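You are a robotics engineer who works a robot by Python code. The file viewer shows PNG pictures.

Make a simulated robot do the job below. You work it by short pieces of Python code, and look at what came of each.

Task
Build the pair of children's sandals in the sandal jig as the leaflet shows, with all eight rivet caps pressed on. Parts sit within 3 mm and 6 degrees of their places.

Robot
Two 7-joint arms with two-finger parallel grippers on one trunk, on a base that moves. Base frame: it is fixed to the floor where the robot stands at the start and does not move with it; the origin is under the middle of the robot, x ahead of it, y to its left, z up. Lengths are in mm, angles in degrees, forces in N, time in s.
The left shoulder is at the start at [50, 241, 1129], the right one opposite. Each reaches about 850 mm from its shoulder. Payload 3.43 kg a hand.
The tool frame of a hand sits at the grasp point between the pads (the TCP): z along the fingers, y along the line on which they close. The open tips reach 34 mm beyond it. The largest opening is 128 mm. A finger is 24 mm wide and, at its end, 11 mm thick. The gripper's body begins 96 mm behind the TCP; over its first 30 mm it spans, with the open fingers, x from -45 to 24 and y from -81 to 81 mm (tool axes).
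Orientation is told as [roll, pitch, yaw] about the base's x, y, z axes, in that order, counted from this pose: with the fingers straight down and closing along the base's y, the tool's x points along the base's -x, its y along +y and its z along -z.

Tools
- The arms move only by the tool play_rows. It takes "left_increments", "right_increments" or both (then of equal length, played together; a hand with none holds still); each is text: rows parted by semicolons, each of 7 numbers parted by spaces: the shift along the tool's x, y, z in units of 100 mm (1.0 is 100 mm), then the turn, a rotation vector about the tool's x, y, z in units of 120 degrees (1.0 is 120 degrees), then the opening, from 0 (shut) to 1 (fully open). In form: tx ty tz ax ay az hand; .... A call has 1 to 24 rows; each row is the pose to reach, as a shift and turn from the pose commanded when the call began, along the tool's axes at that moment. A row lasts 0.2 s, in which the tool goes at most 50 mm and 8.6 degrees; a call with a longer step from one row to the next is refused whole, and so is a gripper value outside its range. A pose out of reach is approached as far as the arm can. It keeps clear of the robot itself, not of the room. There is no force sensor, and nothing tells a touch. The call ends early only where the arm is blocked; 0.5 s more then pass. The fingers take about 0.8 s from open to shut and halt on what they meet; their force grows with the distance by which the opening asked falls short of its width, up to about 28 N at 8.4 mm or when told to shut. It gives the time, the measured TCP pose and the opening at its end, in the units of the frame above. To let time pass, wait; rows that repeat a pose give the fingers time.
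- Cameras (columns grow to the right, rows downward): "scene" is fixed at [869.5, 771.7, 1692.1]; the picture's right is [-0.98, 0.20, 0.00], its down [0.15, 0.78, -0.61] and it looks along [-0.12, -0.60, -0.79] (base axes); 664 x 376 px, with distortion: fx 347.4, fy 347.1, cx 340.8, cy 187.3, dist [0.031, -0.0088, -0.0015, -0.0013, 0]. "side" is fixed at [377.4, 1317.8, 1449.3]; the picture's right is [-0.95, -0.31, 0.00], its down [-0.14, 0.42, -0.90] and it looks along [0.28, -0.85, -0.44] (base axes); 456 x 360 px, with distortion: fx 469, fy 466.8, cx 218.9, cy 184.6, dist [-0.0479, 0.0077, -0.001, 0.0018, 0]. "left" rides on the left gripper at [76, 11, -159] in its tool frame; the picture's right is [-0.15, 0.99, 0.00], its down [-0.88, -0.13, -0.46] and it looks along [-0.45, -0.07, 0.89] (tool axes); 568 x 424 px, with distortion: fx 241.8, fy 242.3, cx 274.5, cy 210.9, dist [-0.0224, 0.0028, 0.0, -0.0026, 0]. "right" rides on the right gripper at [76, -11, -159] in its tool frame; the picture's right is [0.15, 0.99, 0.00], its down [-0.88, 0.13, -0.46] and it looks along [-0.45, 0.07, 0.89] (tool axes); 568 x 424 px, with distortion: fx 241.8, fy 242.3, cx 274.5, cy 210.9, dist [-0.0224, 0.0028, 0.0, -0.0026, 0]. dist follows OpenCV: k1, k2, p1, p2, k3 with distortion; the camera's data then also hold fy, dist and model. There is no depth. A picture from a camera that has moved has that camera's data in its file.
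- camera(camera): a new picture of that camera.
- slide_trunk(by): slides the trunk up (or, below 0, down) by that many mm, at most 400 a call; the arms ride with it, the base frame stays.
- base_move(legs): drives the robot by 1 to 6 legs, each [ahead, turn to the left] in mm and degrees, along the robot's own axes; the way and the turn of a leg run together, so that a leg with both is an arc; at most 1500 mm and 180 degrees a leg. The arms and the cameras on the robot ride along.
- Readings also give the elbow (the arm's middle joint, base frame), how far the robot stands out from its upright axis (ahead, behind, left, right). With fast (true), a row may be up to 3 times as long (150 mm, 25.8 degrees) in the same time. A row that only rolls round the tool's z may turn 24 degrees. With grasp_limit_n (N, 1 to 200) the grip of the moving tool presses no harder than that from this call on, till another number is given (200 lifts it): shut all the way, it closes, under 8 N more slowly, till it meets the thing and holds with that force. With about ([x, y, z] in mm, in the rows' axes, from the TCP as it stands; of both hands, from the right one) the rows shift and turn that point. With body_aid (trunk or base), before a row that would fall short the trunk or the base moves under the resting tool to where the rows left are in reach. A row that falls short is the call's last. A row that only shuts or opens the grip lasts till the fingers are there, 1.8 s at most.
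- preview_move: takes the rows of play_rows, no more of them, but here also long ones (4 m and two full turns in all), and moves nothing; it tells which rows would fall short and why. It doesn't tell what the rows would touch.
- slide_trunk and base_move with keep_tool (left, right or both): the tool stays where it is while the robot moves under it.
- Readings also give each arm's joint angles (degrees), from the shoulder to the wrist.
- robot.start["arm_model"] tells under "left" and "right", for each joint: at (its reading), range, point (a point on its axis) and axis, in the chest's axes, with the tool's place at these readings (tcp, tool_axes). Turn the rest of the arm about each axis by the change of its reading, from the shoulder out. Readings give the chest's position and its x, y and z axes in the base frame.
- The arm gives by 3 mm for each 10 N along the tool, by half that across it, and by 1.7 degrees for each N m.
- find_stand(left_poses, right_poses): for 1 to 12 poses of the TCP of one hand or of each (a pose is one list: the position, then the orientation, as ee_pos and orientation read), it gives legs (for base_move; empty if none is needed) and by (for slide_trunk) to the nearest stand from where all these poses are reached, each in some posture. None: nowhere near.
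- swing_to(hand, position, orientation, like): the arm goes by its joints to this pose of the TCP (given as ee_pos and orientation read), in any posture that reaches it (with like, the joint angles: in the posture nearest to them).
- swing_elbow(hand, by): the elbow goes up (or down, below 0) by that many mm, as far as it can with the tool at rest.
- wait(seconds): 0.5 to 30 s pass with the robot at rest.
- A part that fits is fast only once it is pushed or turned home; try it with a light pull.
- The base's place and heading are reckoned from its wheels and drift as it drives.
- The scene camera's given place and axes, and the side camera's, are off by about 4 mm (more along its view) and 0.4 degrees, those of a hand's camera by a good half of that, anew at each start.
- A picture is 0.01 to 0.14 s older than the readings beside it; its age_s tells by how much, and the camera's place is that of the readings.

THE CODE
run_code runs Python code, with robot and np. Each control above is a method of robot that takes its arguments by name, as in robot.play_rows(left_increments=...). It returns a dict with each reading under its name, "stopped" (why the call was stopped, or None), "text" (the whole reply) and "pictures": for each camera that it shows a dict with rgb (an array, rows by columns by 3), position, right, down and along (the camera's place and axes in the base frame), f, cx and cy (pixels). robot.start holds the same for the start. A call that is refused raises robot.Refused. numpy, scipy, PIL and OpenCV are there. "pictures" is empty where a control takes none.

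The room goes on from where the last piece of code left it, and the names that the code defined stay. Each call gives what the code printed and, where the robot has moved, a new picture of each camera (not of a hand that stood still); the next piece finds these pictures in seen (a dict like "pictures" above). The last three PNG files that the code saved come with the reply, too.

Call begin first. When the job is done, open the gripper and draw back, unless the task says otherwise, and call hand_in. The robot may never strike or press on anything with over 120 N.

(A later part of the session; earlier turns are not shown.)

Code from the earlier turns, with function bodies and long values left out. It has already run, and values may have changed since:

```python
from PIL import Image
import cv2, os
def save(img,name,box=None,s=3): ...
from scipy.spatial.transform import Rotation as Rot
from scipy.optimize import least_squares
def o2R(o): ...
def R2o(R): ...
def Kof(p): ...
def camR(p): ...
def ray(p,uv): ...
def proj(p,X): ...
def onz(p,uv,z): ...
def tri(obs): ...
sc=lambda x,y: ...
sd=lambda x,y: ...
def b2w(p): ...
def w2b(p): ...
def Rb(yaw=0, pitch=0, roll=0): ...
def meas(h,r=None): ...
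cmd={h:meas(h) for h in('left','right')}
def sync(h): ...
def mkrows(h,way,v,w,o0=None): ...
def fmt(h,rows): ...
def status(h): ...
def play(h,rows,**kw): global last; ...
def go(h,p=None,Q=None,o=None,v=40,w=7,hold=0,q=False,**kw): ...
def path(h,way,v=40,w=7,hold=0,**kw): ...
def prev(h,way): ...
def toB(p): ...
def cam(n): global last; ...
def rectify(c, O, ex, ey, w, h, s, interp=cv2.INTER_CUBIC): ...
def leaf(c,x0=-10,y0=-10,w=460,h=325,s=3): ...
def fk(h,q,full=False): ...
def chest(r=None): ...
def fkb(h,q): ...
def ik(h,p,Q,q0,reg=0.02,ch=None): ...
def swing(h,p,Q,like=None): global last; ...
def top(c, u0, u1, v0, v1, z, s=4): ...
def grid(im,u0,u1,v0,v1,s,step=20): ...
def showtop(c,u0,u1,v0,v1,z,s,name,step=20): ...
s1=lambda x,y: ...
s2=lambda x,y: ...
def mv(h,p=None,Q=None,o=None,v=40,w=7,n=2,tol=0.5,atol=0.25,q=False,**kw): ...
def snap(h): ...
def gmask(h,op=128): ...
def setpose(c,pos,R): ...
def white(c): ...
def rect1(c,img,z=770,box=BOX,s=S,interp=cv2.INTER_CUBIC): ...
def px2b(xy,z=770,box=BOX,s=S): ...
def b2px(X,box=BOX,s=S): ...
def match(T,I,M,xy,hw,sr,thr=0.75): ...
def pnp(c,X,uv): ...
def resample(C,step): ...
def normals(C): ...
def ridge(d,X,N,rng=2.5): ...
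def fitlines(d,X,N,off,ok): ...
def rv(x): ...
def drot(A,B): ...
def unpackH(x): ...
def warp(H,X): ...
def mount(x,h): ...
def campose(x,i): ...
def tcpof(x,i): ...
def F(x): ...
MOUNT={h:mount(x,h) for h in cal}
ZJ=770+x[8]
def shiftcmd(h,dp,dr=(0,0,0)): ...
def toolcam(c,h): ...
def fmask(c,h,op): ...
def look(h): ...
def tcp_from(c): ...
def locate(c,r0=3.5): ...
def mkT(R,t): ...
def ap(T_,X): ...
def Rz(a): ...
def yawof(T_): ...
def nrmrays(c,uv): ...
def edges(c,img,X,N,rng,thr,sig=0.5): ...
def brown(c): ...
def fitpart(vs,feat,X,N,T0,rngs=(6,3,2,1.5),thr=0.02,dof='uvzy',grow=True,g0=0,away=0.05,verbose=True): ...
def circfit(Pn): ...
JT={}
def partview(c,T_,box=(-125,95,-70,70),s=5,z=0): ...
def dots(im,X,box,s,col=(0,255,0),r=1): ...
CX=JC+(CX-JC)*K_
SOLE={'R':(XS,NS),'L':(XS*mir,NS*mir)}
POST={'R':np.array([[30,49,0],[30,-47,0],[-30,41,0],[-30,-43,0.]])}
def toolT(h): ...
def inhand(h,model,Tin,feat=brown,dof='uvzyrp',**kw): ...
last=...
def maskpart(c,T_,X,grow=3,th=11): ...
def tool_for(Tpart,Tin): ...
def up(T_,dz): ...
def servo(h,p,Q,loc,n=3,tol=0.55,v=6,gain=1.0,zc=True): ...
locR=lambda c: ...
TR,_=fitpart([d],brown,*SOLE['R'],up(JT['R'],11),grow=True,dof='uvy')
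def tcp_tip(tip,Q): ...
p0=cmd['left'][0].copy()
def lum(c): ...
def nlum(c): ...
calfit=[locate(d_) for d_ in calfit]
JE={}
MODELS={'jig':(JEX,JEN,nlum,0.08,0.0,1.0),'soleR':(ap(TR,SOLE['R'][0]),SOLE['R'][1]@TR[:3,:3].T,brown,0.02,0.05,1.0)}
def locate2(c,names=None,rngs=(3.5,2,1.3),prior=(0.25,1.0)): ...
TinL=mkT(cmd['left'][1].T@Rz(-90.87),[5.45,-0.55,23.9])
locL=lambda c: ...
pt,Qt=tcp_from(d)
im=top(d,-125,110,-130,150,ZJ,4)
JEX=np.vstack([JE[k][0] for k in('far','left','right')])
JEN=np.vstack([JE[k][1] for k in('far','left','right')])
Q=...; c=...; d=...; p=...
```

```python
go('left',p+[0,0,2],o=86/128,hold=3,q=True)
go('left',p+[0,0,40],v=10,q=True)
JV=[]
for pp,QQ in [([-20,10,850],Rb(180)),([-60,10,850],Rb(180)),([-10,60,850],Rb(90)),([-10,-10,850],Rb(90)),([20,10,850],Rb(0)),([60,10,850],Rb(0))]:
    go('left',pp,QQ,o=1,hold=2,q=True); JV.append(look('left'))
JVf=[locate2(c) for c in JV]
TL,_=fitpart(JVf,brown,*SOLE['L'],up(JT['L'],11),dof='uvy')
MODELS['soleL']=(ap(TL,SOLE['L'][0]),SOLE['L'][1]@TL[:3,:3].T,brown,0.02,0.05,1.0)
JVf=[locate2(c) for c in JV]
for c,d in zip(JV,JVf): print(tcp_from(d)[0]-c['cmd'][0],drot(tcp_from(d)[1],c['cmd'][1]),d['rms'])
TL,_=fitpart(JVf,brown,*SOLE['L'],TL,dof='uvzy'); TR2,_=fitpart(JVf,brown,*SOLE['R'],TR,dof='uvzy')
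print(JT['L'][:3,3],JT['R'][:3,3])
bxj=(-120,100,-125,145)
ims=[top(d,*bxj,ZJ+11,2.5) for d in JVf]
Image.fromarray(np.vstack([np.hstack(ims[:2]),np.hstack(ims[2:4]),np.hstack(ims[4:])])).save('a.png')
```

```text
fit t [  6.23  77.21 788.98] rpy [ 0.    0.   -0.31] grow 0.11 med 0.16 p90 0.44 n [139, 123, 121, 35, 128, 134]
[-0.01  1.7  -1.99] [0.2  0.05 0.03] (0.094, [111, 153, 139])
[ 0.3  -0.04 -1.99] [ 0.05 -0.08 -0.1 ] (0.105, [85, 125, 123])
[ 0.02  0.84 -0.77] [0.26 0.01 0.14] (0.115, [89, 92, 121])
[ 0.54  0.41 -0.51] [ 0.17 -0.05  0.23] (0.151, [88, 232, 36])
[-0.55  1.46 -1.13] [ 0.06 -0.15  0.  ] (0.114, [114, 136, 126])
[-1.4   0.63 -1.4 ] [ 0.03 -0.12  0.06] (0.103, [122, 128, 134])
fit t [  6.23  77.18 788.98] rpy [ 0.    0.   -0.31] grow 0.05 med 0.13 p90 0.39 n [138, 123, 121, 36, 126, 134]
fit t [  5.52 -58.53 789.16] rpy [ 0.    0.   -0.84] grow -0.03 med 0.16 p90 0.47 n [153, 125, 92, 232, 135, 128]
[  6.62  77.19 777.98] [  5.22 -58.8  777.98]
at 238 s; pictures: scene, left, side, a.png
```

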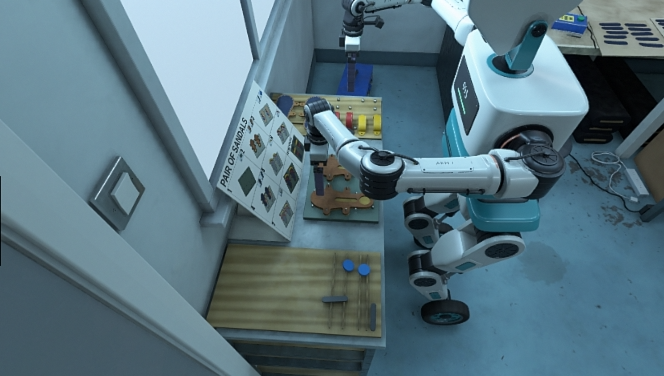

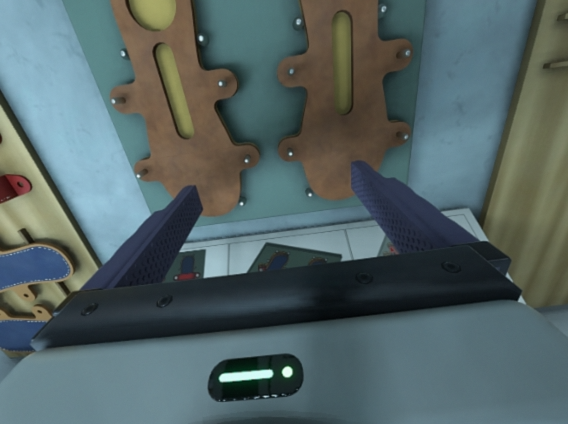

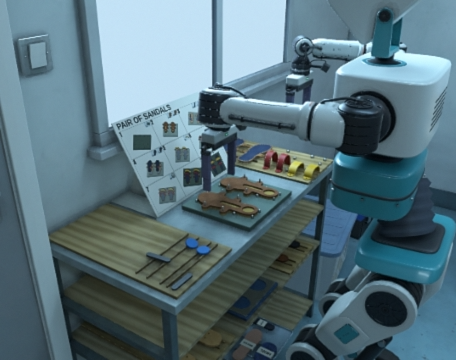

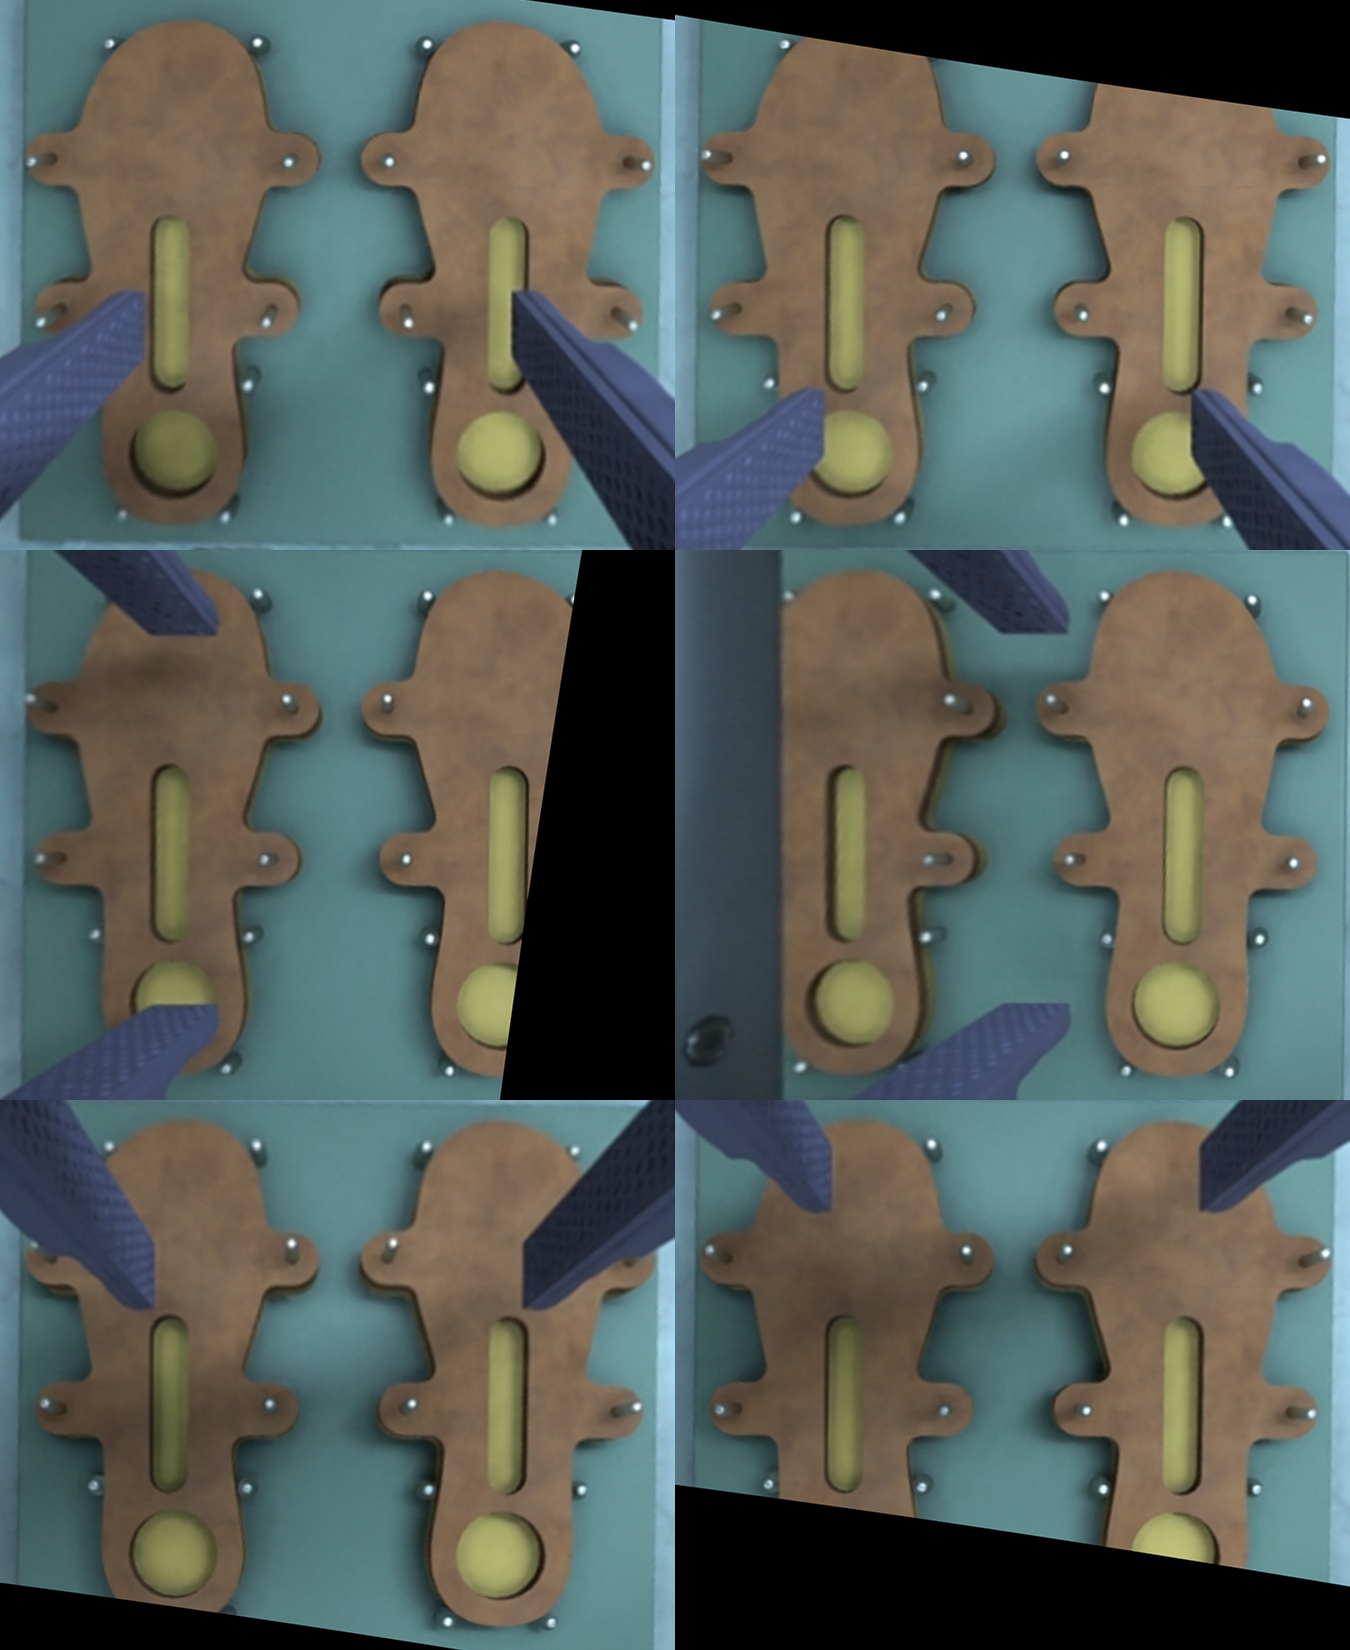

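```python
def circle(r,n=40):
    a=np.arange(n)*2*np.pi/n; N=np.c_[np.cos(a),np.sin(a),np.zeros(n)]; return N*r,N
def stadium(L,W,n=10,m=22):
    r=W/2;hl=L/2-r; X=[];N=[]
    for s in(1,-1):
        for a in np.linspace(-np.pi/2,np.pi/2,n+2)[1:-1]: nn=s*np.array([np.cos(a),np.sin(a),0]); X.append(np.array([s*hl,0,0])+r*nn);N.append(nn)
        for t in np.linspace(hl,-hl,m): X.append(s*np.array([t,r,0]));N.append(np.array([0,s,0.]))
    return np.array(X),np.array(N)
TS={'L':TL.copy(),'R':TR2.copy()}
for k in TS: TS[k][2,3]=789.0
SLOT={};HEEL={}
for k in 'LR':
    X,N=stadium(71,15.5); SLOT[k],g_=fitpart(JVf,brown,X,-N,TS[k]@mkT(np.eye(3),[-28,0,0]),rngs=(2.5,1.5),dof='uvy',away=0.0); print((np.linalg.inv(TS[k])@SLOT[k])[:3,3])
    X,N=circle(17.7); HEEL[k],g_=fitpart(JVf,brown,X,-N,TS[k]@mkT(np.eye(3),[-87.5,1.7*(1 if k=='R' else -1),0]),rngs=(2.5,1.5),dof='uv',away=0.0); print((np.linalg.inv(TS[k])@HEEL[k])[:3,3])
def spot(c,X,r=3):
    uv=proj(c,X)[0]; x0,y0=int(round(uv[0])),int(round(uv[1]))
    if not(r+3<x0<565-r and r+3<y0<420-r) or c['M'][y0-r:y0+r+1,x0-r:x0+r+1].min()==0: return None
    b=c['rgb'][y0-r:y0+r+1,x0-r:x0+r+1,2].astype(float); w=np.clip(b-(0.5*b.max()+0.5*np.median(b)),0,None)
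    if b.max()-np.median(b)<35: return None
    yy,xx=np.mgrid[-r:r+1,-r:r+1]; return np.array([x0+(w*xx).sum()/w.sum(),y0+(w*yy).sum()/w.sum()])
for k in 'LR':
    for q in POST[k]:
        X=ap(TS[k],q+[0,0,13])
        for it in range(2):
            ob=[(c,spot(c,X)) for c in JVf]; ob=[o for o in ob if o[1] is not None]; X,e=tri(ob)
        print(k,q[:2],ap(np.linalg.inv(TS[k]),X),e)
shiftcmd('left',[0,0.7,-1.0])
go('left',[0,200,870],Rb(0),q=True)
PV=[]
for pp,QQ in [([-30,350,835],Rb(0)),([-60,350,850],Rb(90)),([-110,350,835],Rb(180)),([-60,430,835],Rb(90))]:
    go('left',pp,QQ,hold=2,q=True); PV.append(look('left'))
bxp=(-140,40,255,480)
ims=[grid(top(d,*bxp,777,3),*bxp,3) for d in PV]
Image.fromarray(np.vstack([np.hstack(ims[:2]),np.hstack(ims[2:4])])).save('a.png')
```

```text
fit t [-21.6   76.71 789.  ] rpy [ 0.    0.   -0.34] grow 0.52 med 0.15 p90 0.53 n [31, 29, 30, 30, 29, 28]
[-27.82  -0.63   0.  ]
fit t [-81.68  75.41 789.  ] rpy [ 0.    0.   -0.31] grow 0.17 med 0.19 p90 0.53 n [19, 16, 10, 18, 17, 0]
[-87.89  -2.25   0.  ]
fit t [-22.48 -58.16 789.  ] rpy [ 0.    0.   -0.78] grow 0.02 med 0.09 p90 0.21 n [30, 29, 27, 25, 29, 29]
[-28.    -0.05   0.  ]
fit t [-82.39 -55.2  789.  ] rpy [ 0.    0.   -0.84] grow 0.08 med 0.07 p90 0.24 n [15, 13, 14, 17, 17, 13]
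[-87.95   2.04   0.  ]
L [ 30. -49.] [ 30.39 -49.26  13.46] [0.3, 0.2, 0.3, 0.1, 0.3, 0.3]
L [30. 47.] [30.06 46.36 14.75] [0.3, 0.9, 0.8, 0.3]
L [-30. -41.] [-29.73 -41.39  13.3 ] [0.2, 0.2, 0.4, 0.1, 0.4, 0.3]
L [-30.  43.] [-29.88  42.57  13.79] [0.2, 0.2, 0.1, 0.2]
R [30. 49.] [30.3  48.75 13.7 ] [0.1, 0.2, 0.2, 0.0, 0.1, 0.2]
R [ 30. -47.] [ 30.22 -47.24  14.56] [0.4, 0.2, 0.2, 0.4]
R [-30.  41.] [-29.83  40.81  13.73] [0.3, 0.2, 0.2, 0.2, 0.1, 0.3]
R [-30. -43.] [-29.74 -43.26  13.83] [0.1, 0.1, 0.1, 0.1]
at 250 s; pictures: scene, left, side, a.png
```

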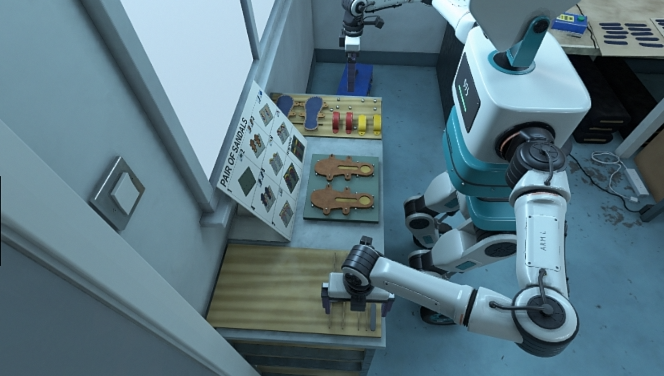

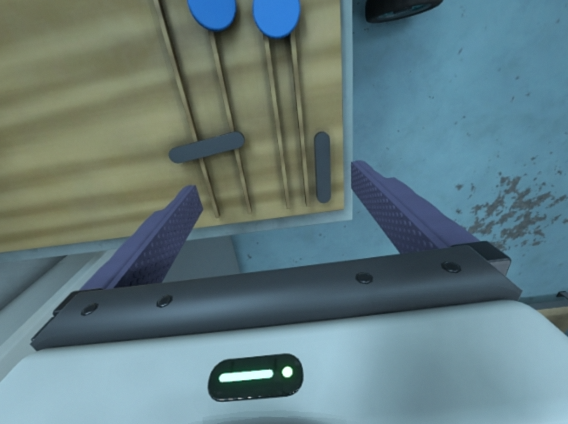

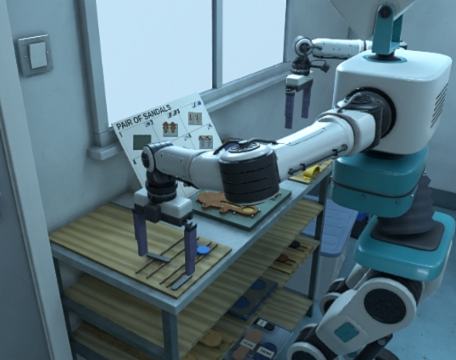

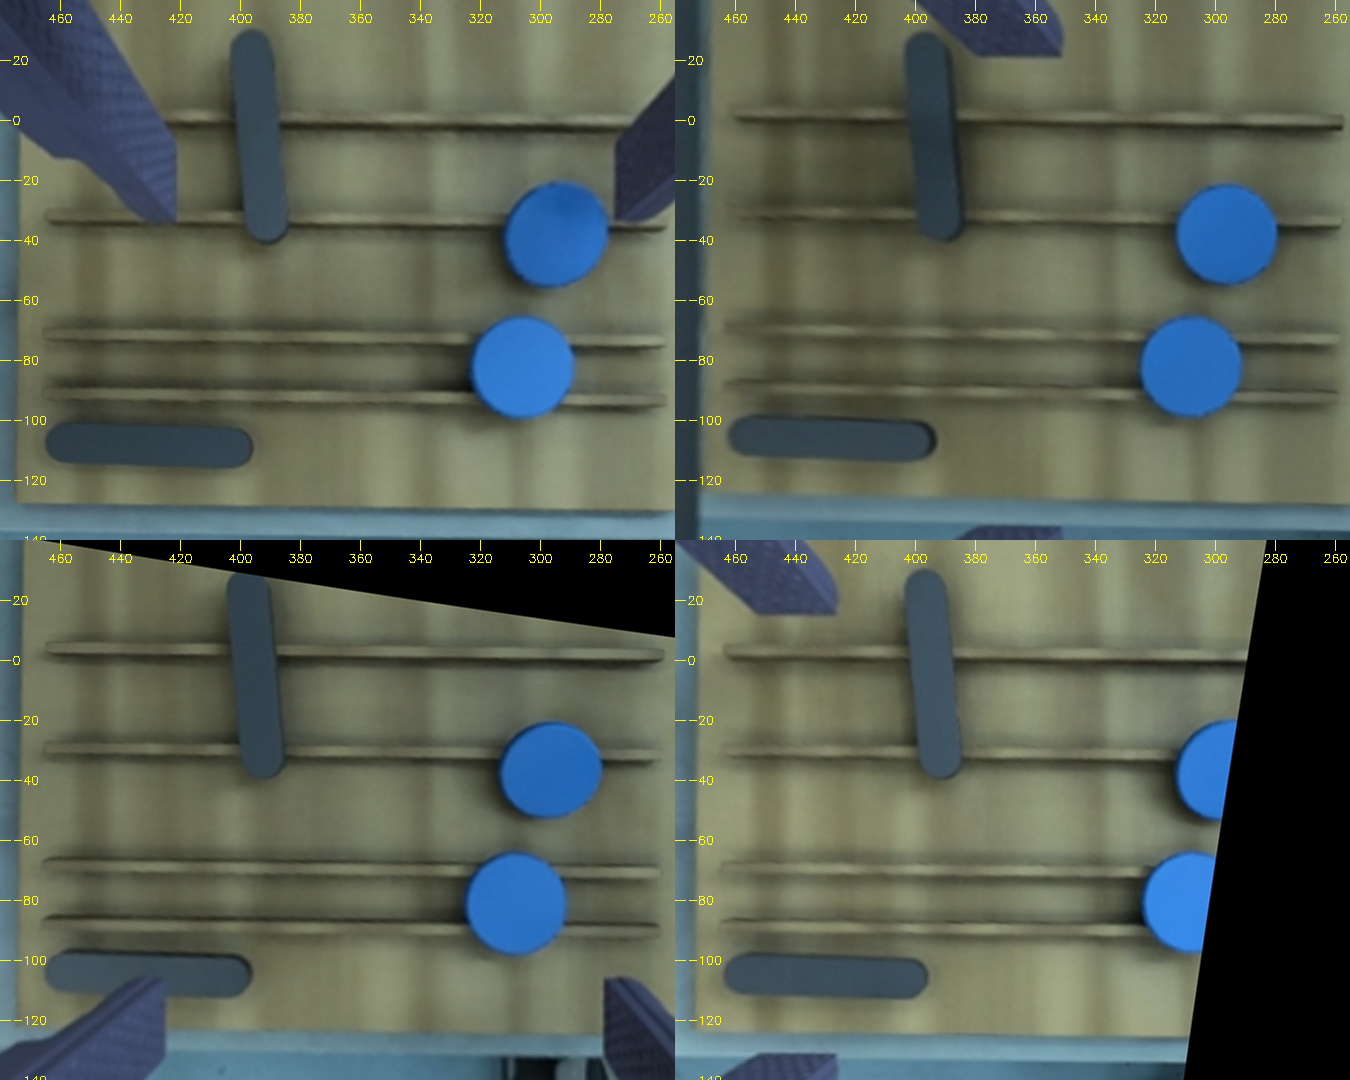

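```python
def bluish(c):
    a=cv2.GaussianBlur(c['rgb'].astype(np.float32),(0,0),0.5); return (a[...,2]-a[...,0])/(a.sum(2)+30)*3
def redch(c): return -np.log(cv2.GaussianBlur(c['rgb'].astype(np.float32),(0,0),0.4)[...,0]+15)
SH=stadium(70,14); PD=circle(17)
Tsh1,_=fitpart(PV,bluish,*SH,mkT(Rz(4.5),[-5,394,777]),rngs=(4,2,1.5),thr=0.04,away=0.0)
Tsh2,_=fitpart(PV,bluish,*SH,mkT(Rz(89),[-106.5,430,773]),rngs=(4,2,1.5),thr=0.04,away=0.0)
Tp2,_=fitpart(PV,bluish,*PD,mkT(Rz(0),[-82,307,781]),rngs=(4,2,1.5),thr=0.04,away=0.0,dof='uvz')
Tp1,_=fitpart(PV,bluish,*PD,mkT(Rz(0),[-37,296,781]),rngs=(4,2,1.5),thr=0.04,away=0.05,dof='uvzrp')
go('left',[-60,330,860],Rb(90),q=True)
go('left',[-60,250,840],Rb(90,-35),hold=2); c=look('left'); PV.append(c)
save(c['rgb'],'a.png',(180,60,400,220),6)
```

```text
fit t [ -5.2  394.45 777.19] rpy [0.   0.   4.51] grow -0.19 med 0.25 p90 0.88 n [33, 30, 29, 34]
fit t [-108.25  435.53  765.01] rpy [ 0.    0.   87.98] grow -0.20 med 0.50 p90 0.84 n [55, 32, 18, 33]
fit t [-82.05 307.63 780.46] rpy [0. 0. 0.] grow -0.08 med 0.40 p90 1.24 n [21, 27, 20, 7]
fit t [-38.13 295.86 776.53] rpy [  9.37 -23.56  -4.47] grow 0.51 med 0.28 p90 0.75 n [14, 24, 23, 6]
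left pos [-60.94 251.98 841.4 ] err [-0.94  1.98  1.4 ] rpy [ -0.4 -35.4  90.8] angerr [ 0.4  -0.32  0.57] open 128.2 t 252.9
at 253 s; pictures: scene, left, side, a.png
```

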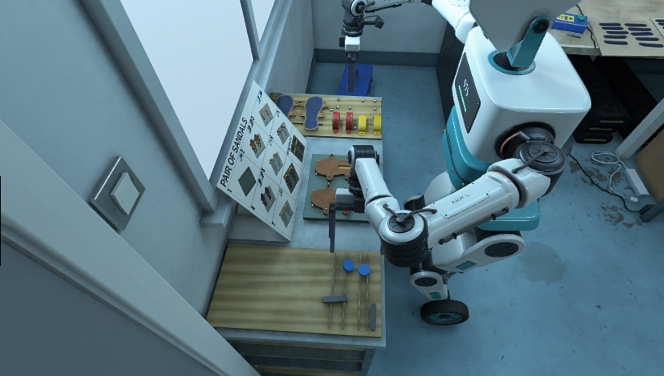

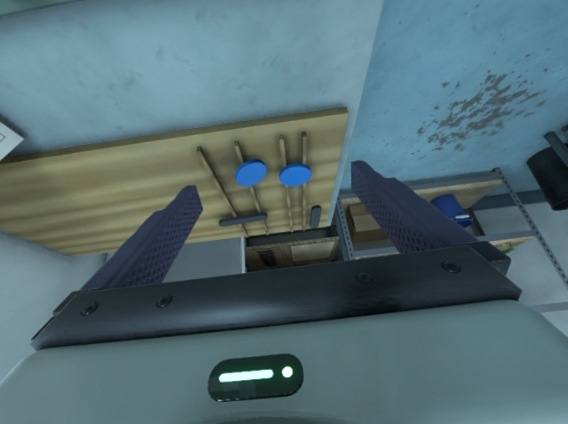

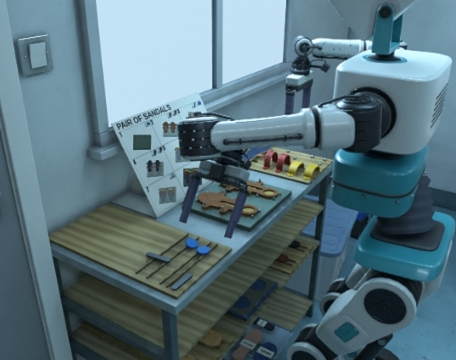

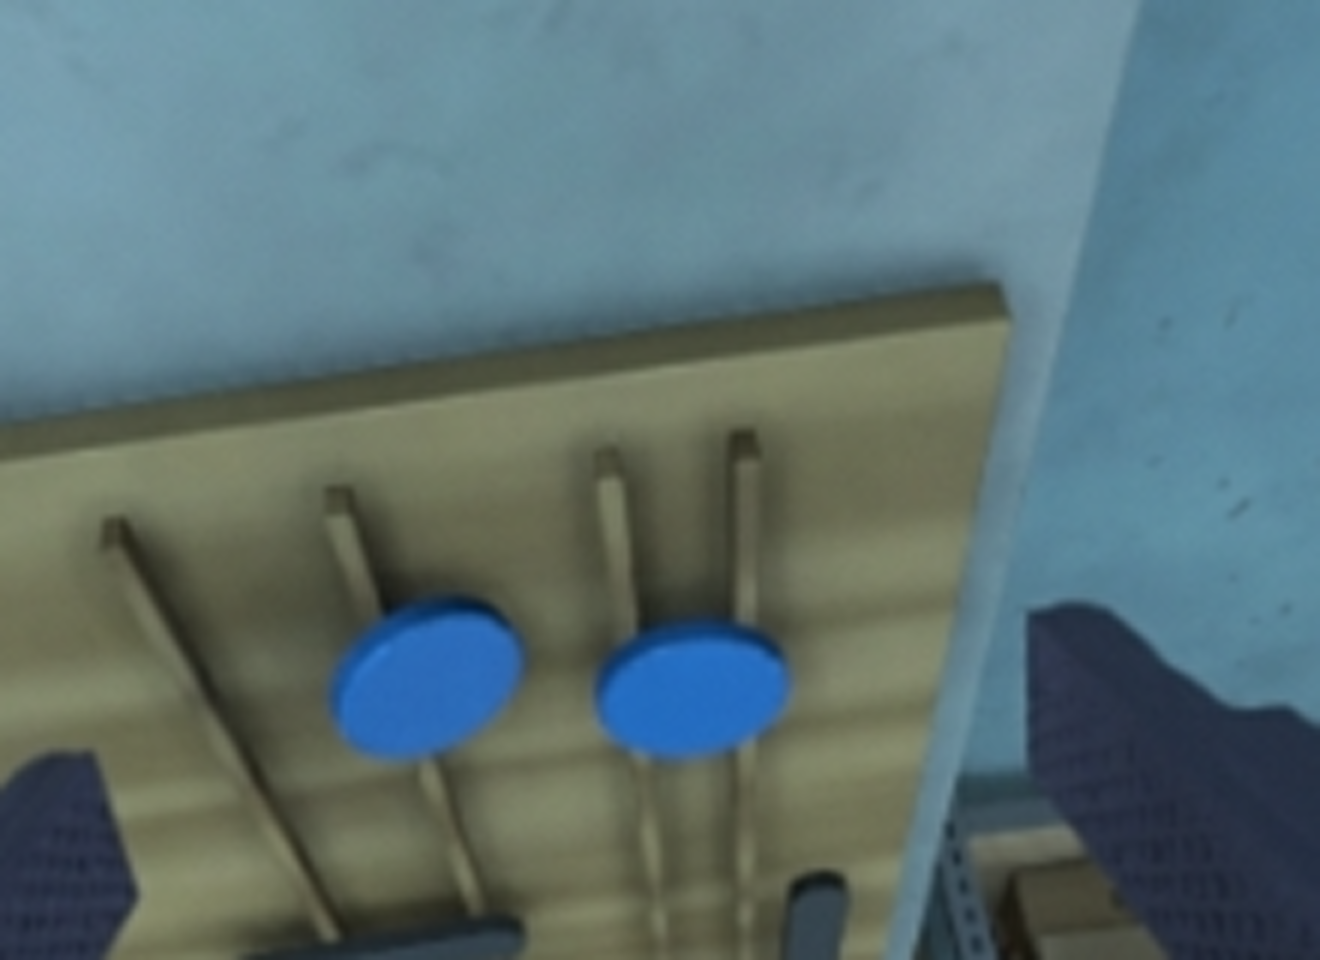

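```python
def vplane(c,v,u0,u1,z0,z1,s=12):
    im=rectify(c,[u0,v,z1],[1,0,0],[0,0,-1],u1-u0,z1-z0,s); im=np.clip(im*1.5,0,255).astype(np.uint8)
    for z in np.arange(z0,z1,2):
        y=int((z1-z)*s); cv2.line(im,(0,y),(10,y),(255,255,0),1); cv2.putText(im,'%d'%z,(12,y+4),0,0.4,(255,255,0),1)
    return im
a=vplane(c,290.6,-105,-55,762,792); b=vplane(c,256,-105,-55,762,792); e=vplane(c,396,-135,-85,762,792); f_=vplane(c,387,-42,8,762,792)
g1=vplane(JVf[3],76.7+8,-50,0,776,806); g2=vplane(JVf[3],75.4+18,-107,-57,776,806)
Image.fromarray(np.vstack([np.hstack([a,b]),np.hstack([e,f_]),np.hstack([g1,g2])])).save('a.png')
print(last['chest position'],last['trunk travel left (down, up)'],last['left_joint angles'])
```

```text
[281.4, 178.2, 1152.7] [-324.0, 77.0] [84.0, 32.8, -105.5, 109.8, -108.6, 108.9, -11.3]
at 253 s; pictures: a.png
```

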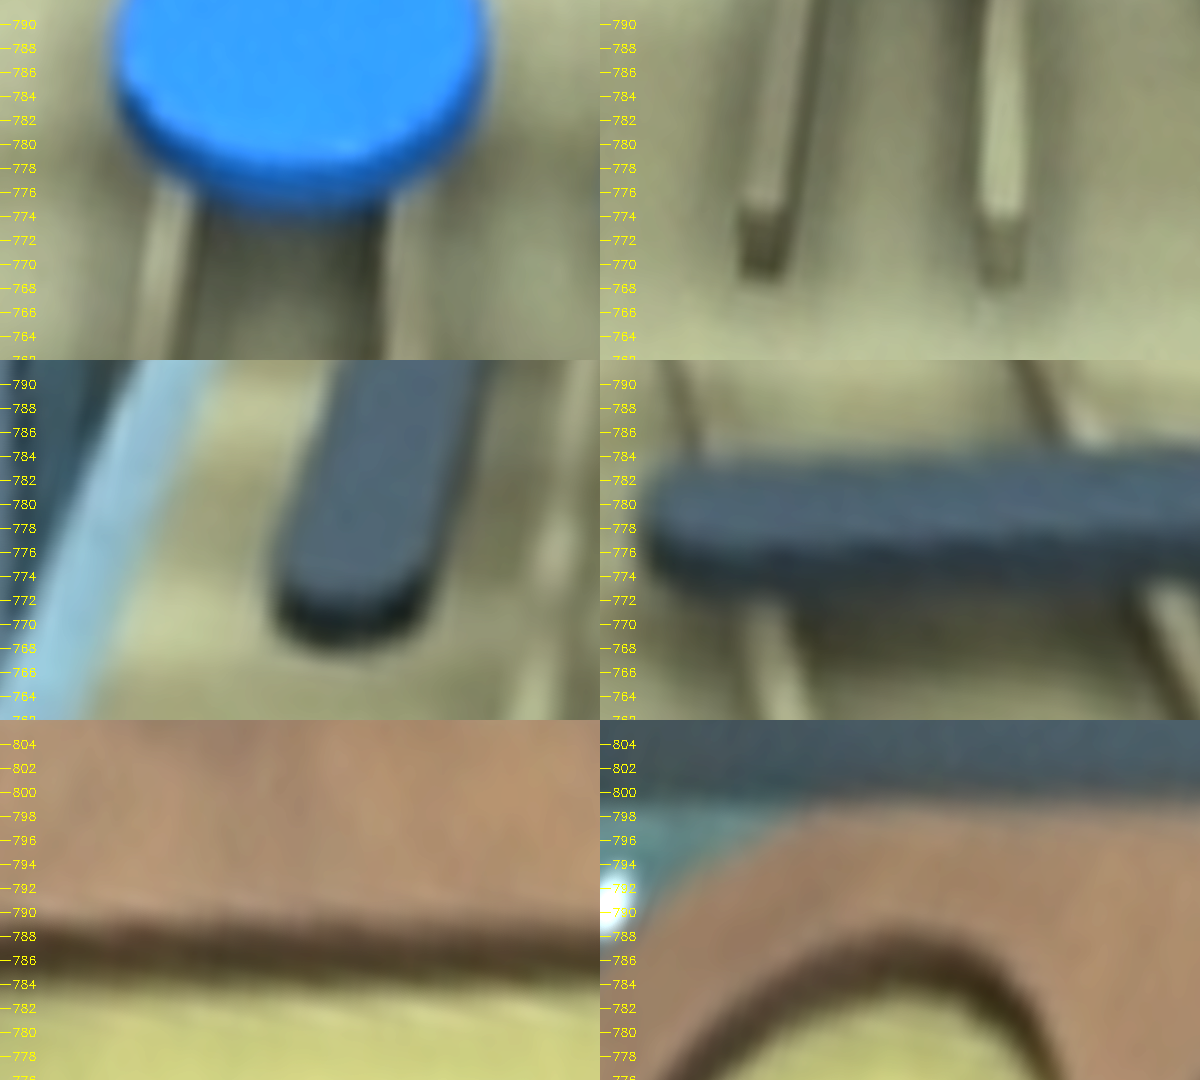

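```python
def resid(h): p,Q=meas(h); return np.r_[p-cmd[h][0],drot(Q,cmd[h][1])]
def descend(h,p,Q,zs,o=None,v=10,fix=(0,0,1,1,1,0)):
    """step down through the heights zs above p, and take the mean reading offset out of the command"""
    rs=[]
    for dz in zs: go(h,np.array(p)+[0,0,dz],Q,o,v=v,hold=1,q=True); rs.append(resid(h))
    m=np.mean(rs,0); print('reading offset',m); m=m*np.array(fix); shiftcmd(h,m[:3],m[3:]); return m
go('left',[-30,330,870],Rb(120),q=True)
go('left',[-5,394.5,850],Rb(184.5),o=40/128,q=True)
descend('left',[-5,394.5,809.3],Rb(184.5),[30,25,20,16,13])
c=look('left'); Tsh1,_=fitpart([c],bluish,*SH,mkT(Rz(4.5),[-5,394.5,778.8]),rngs=(4,2,1.5),thr=0.04,away=0.05,dof='uvy',grow=False)
bs=(-45,45,-30,30)
def showpart(c,T_,X,box=bs,s=10,gain=1.5): return dots(np.clip(partview(c,T_,box,s)*gain,0,255).astype(np.uint8),X,box,s,(255,255,0))
a=showpart(c,Tsh1,SH[0])
Qg=Rb(180+yawof(Tsh1)); pg=np.r_[Tsh1[:2,3],809.2]
go('left',pg,Qg,o=30/128,v=4,hold=2)
c=look('left'); Tsh1,_=fitpart([c],bluish,*SH,Tsh1,rngs=(3,2,1.5),thr=0.04,away=0.05,dof='uvy',grow=False); b=showpart(c,Tsh1,SH[0])
Image.fromarray(np.hstack([a,b])).save('a.png')
```

```text
reading offset [-0.82  0.18  1.54  0.2  -0.28  0.2 ]
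fit t [ -5.83 393.97 778.8 ] rpy [0.   0.   5.16] grow 0.00 med 0.15 p90 0.54 n [56]
left pos [ -5.06 392.88 810.  ] err [ 0.77 -1.09  0.8 ] rpy [  -0.2   -0.2 -174.8] angerr [0.18 0.22 0.04] open 30.0 t 261.4
fit t [ -5.89 394.83 778.8 ] rpy [0.   0.   5.35] grow 0.00 med 0.23 p90 0.66 n [56]
at 261 s; pictures: scene, left, side, a.png
```

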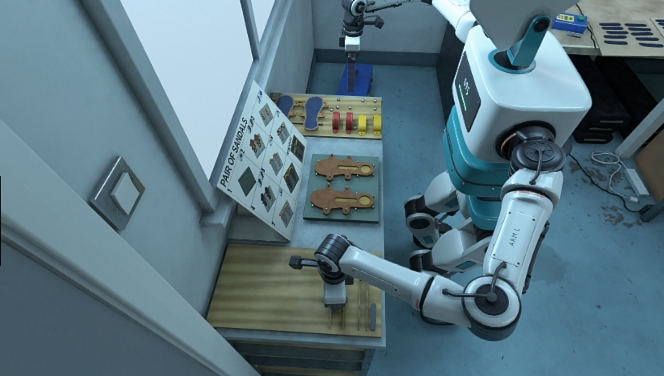

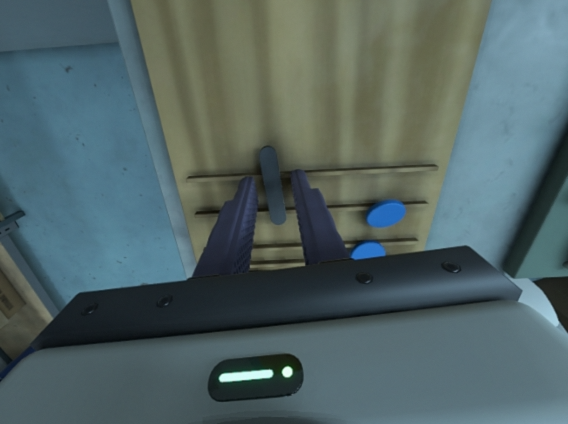

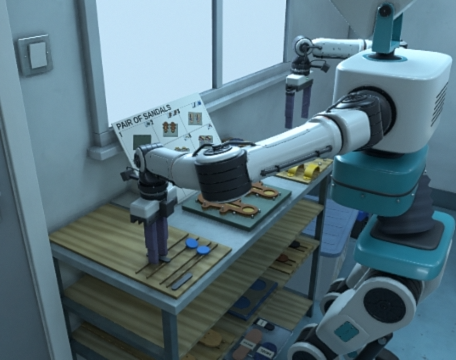

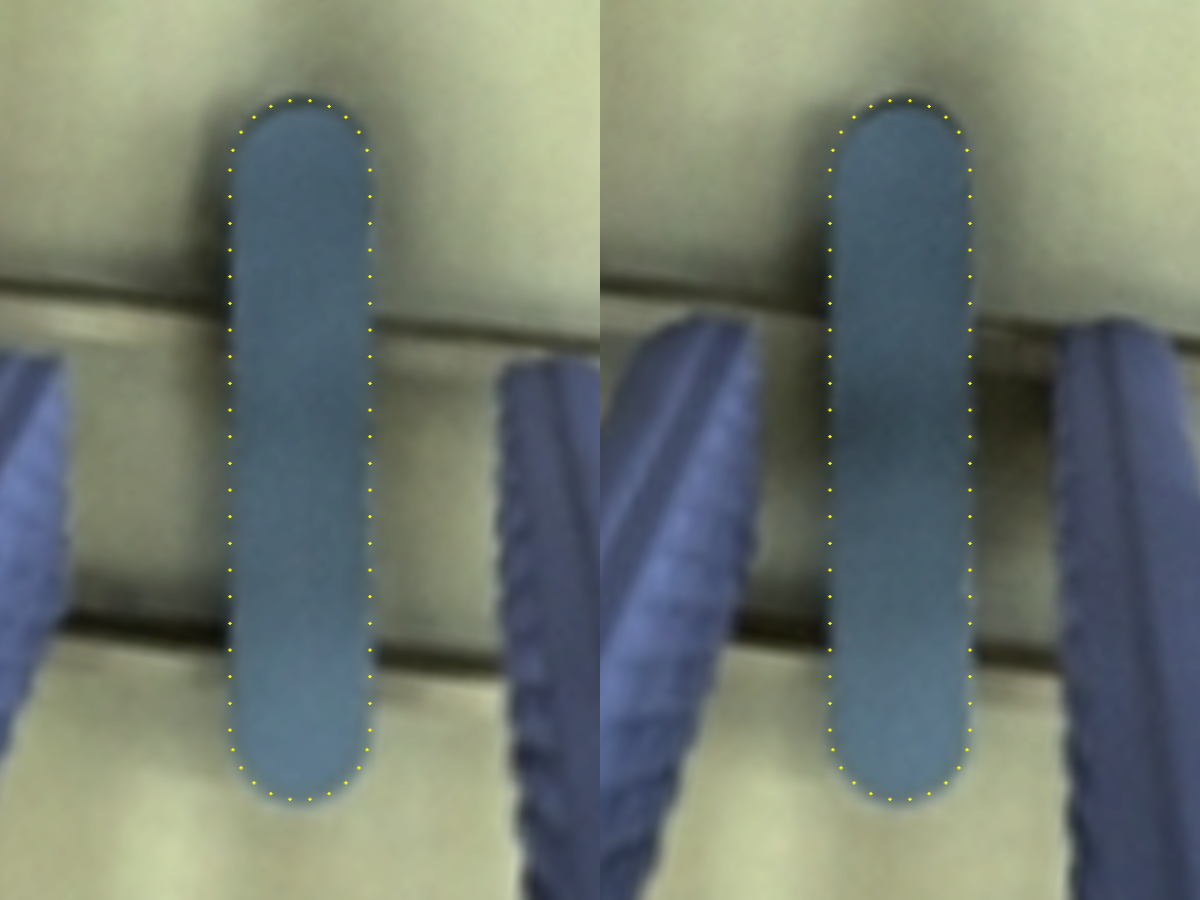

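```python
go('left',o=0,hold=3); c0=look('left'); Tin=np.linalg.inv(toolT('left'))@Tsh1
go('left',pg+[0,0,6],v=3,hold=1); c1=look('left')
go('left',pg+[0,0,40],v=8,hold=1); c2=look('left')
Tin=mkT(np.diag([1,-1,-1.]),[-0.6,-0.6,30.5])
def showin(c,Tin,X,box=bs,s=10,gain=1.5): return showpart(toolcam(c,c['hand']),Tin,X,box,s,gain)
Image.fromarray(np.hstack([showin(c_,Tin,SH[0],(-45,45,-20,20)) for c_ in(c0,c1,c2)])).save('a.png')
```

```text
left pos [ -5.06 392.88 810.  ] err [ 0.77 -1.09  0.8 ] rpy [  -0.2   -0.2 -174.8] angerr [0.18 0.22 0.04] open 12.4 t 262.8
left pos [ -5.43 393.09 815.6 ] err [ 0.4  -0.88  0.4 ] rpy [  -0.2   -0.1 -174.8] angerr [0.19 0.12 0.04] open 12.4 t 263.5
left pos [ -7.49 395.03 850.9 ] err [-1.66  1.06  1.7 ] rpy [  -0.2   -0.2 -174.9] angerr [ 0.18  0.22 -0.06] open 12.3 t 265.1
at 265 s; pictures: scene, left, side, a.png
```

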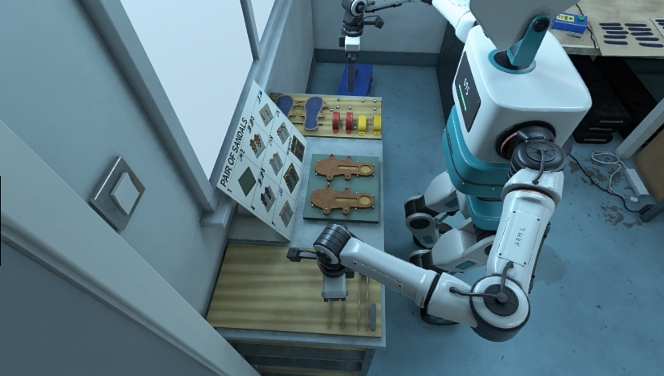

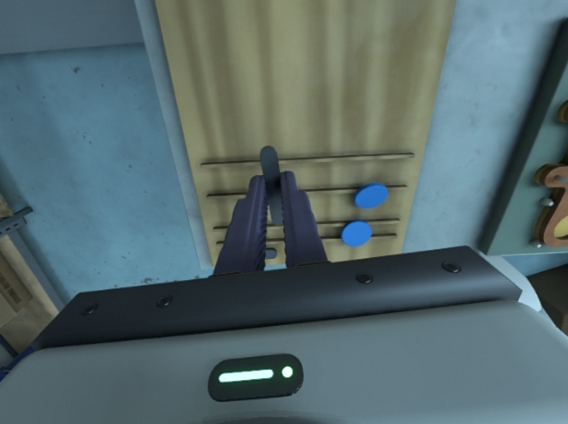

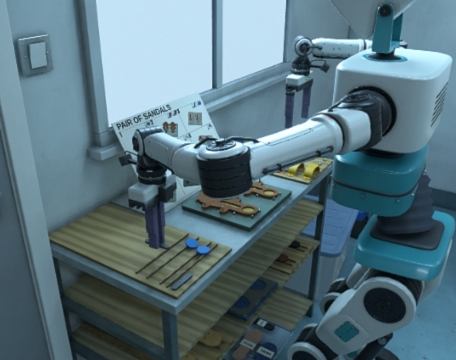

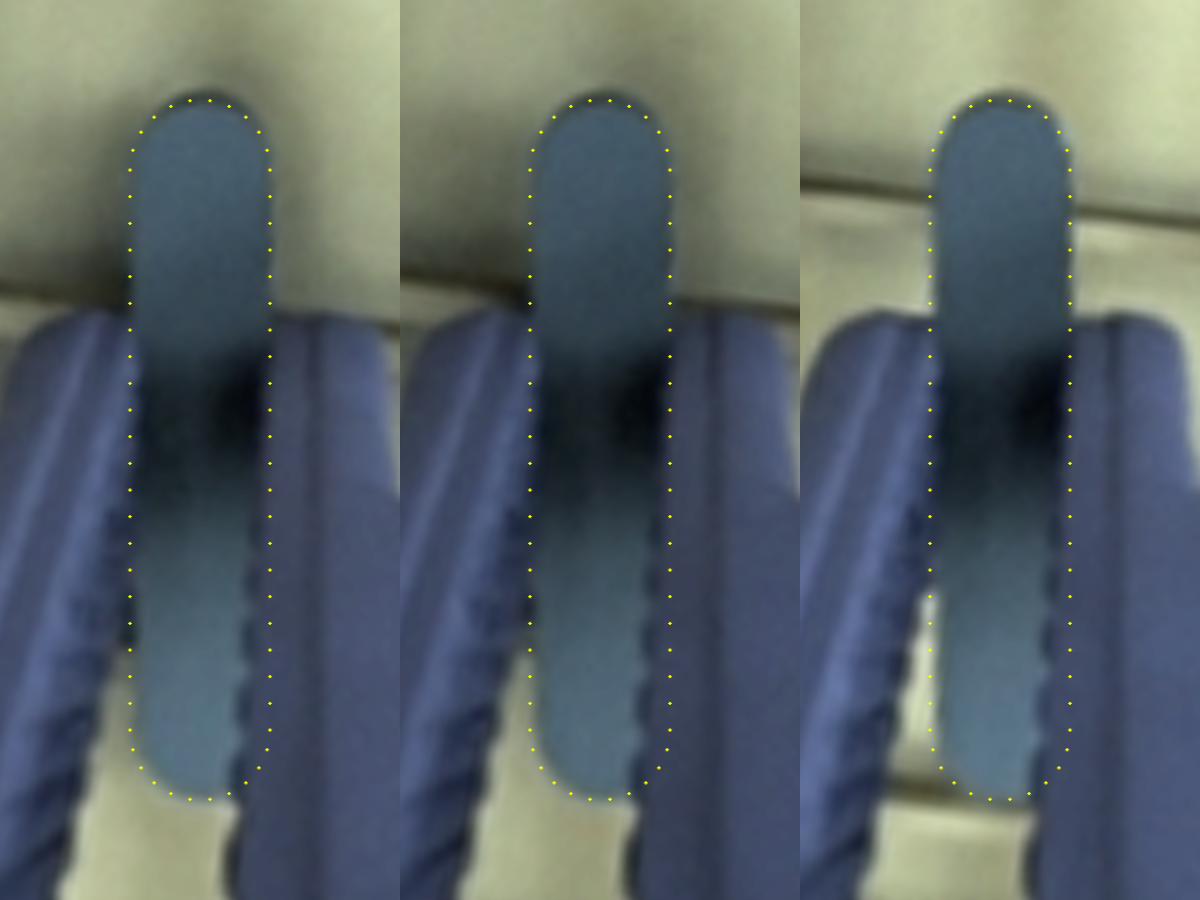

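```python
TinS=mkT(np.diag([1,-1,-1.]),[-0.6,-0.4,30.3])
TT_={'L':TS['L']@mkT(np.eye(3),[0.1,-0.35,0]),'R':TS['R']@mkT(np.eye(3),[0.1,-0.1,0])}
for k in 'LR':
    MODELS['sole'+k]=(ap(TS[k],SOLE[k][0]),SOLE[k][1]@TS[k][:3,:3].T,brown,0.02,0.05,1.0)
    X,N=circle(17.6); MODELS['heel'+k]=(ap(HEEL[k],X),-N,brown,0.02,0.0,1.0)
    SLOT[k]=TT_[k]@mkT(np.eye(3),[-28.05,0,0])
locS=lambda c: locate2(maskpart(c,toolT('left')@TinS,SH[0],th=5))
p,Q=tool_for(up(SLOT['R'],4.5+25),TinS)
go('left',[p[0],p[1],850],Q,v=25,q=True)
for dz in [12,4]:
    p,Q=tool_for(up(SLOT['R'],4.5+dz),TinS); d=servo('left',p,Q,locS,n=3,v=8,tol=0.45)
sl=stadium(72,16)[0]
a=showpart(d,SLOT['R'],sl,(-45,45,-20,20)); b=showin(d,TinS,SH[0],(-45,45,-20,20))
Image.fromarray(np.hstack([a,b])).save('a.png')
```

```text
z 835.8 err [ 0.73 -1.49 -0.38] [-0.03  0.24  0.4 ] (0.157, [150, 144, 147, 19])
  z 835.8 err [-0.6   0.48 -0.36] [-0.09  0.17 -0.12] (0.161, [149, 146, 145, 19])
  z 835.8 err [ 0.48 -0.36  0.41] [-0.02  0.24 -0.14] (0.166, [153, 145, 145, 19])
  z 827.8 err [ 0.69 -0.4   0.5 ] [ 0.    0.22 -0.13] (0.158, [144, 142, 131, 19])
  z 827.8 err [-0.39  0.66  0.47] [-0.04  0.17 -0.12] (0.149, [144, 144, 132, 19])
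  z 827.8 err [-0.26 -0.37  0.33] [-0.01  0.2  -0.11] (0.152, [141, 142, 131, 19])
at 273 s; pictures: scene, left, side, a.png
```

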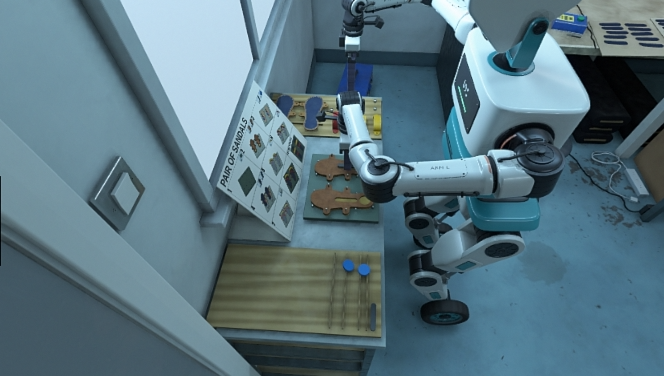

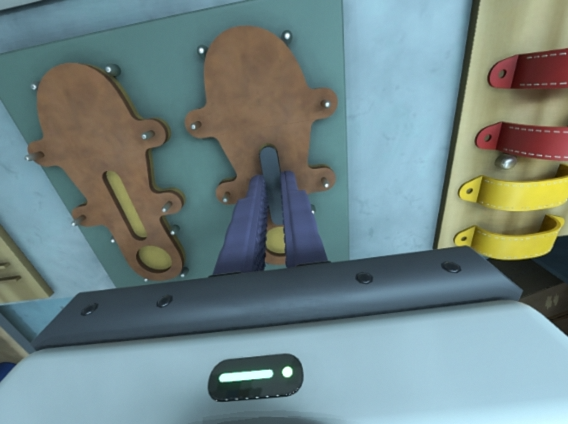

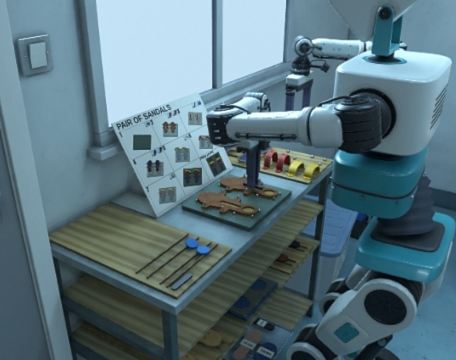

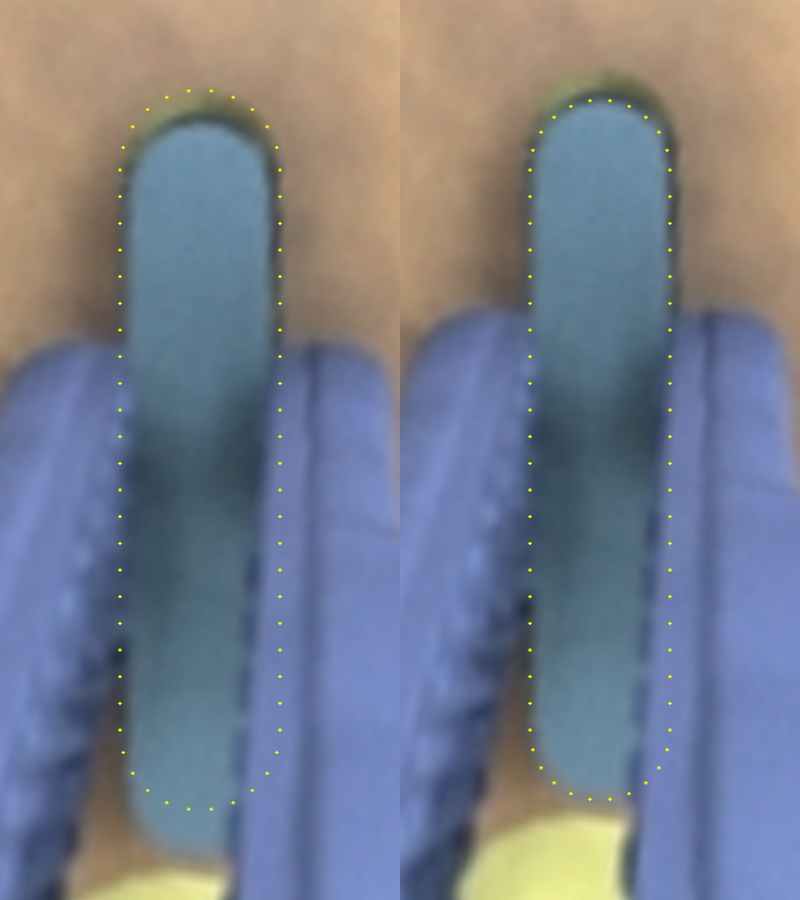

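```python
print(w2b(last['left_elbow']))
for z in [825,823.3,822.3]:
    d=servo('left',np.r_[p[:2],z],Q,locS,n=1,v=2)
a=showin(d,TinS,SH[0],(-45,45,-20,20))
go('left',o=22/128,hold=3)
b=showin(look('left'),TinS,SH[0],(-45,45,-20,20))
go('left',np.r_[p[:2],845],v=6,q=True); go('left',o=70/128,hold=2,q=True)
d=locate2(look('left')); e=showpart(d,SLOT['R'],sl,(-45,45,-20,20))
Image.fromarray(np.hstack([a,b,e])).save('a.png')
```

```text
[-100.89  231.68 1090.9 ]
  z 825.0 err [-1.   -0.22 -0.49] [-0.05  0.19 -0.12] (0.151, [134, 143, 128, 19])
  z 823.3 err [-0.84 -0.2   0.47] [-0.03  0.13 -0.1 ] (0.15, [136, 142, 129, 19, 1])
  z 822.3 err [-0.87 -0.23  1.33] [ 0.03  0.08 -0.1 ] (0.147, [136, 142, 129, 19, 1])
left pos [-22.2  -58.45 823.6 ] err [-0.36  0.18  1.3 ] rpy [  0.1   0.  179. ] angerr [-0.1   0.   -0.16] open 21.4 t 276.2
at 279 s; pictures: scene, left, side, a.png
```

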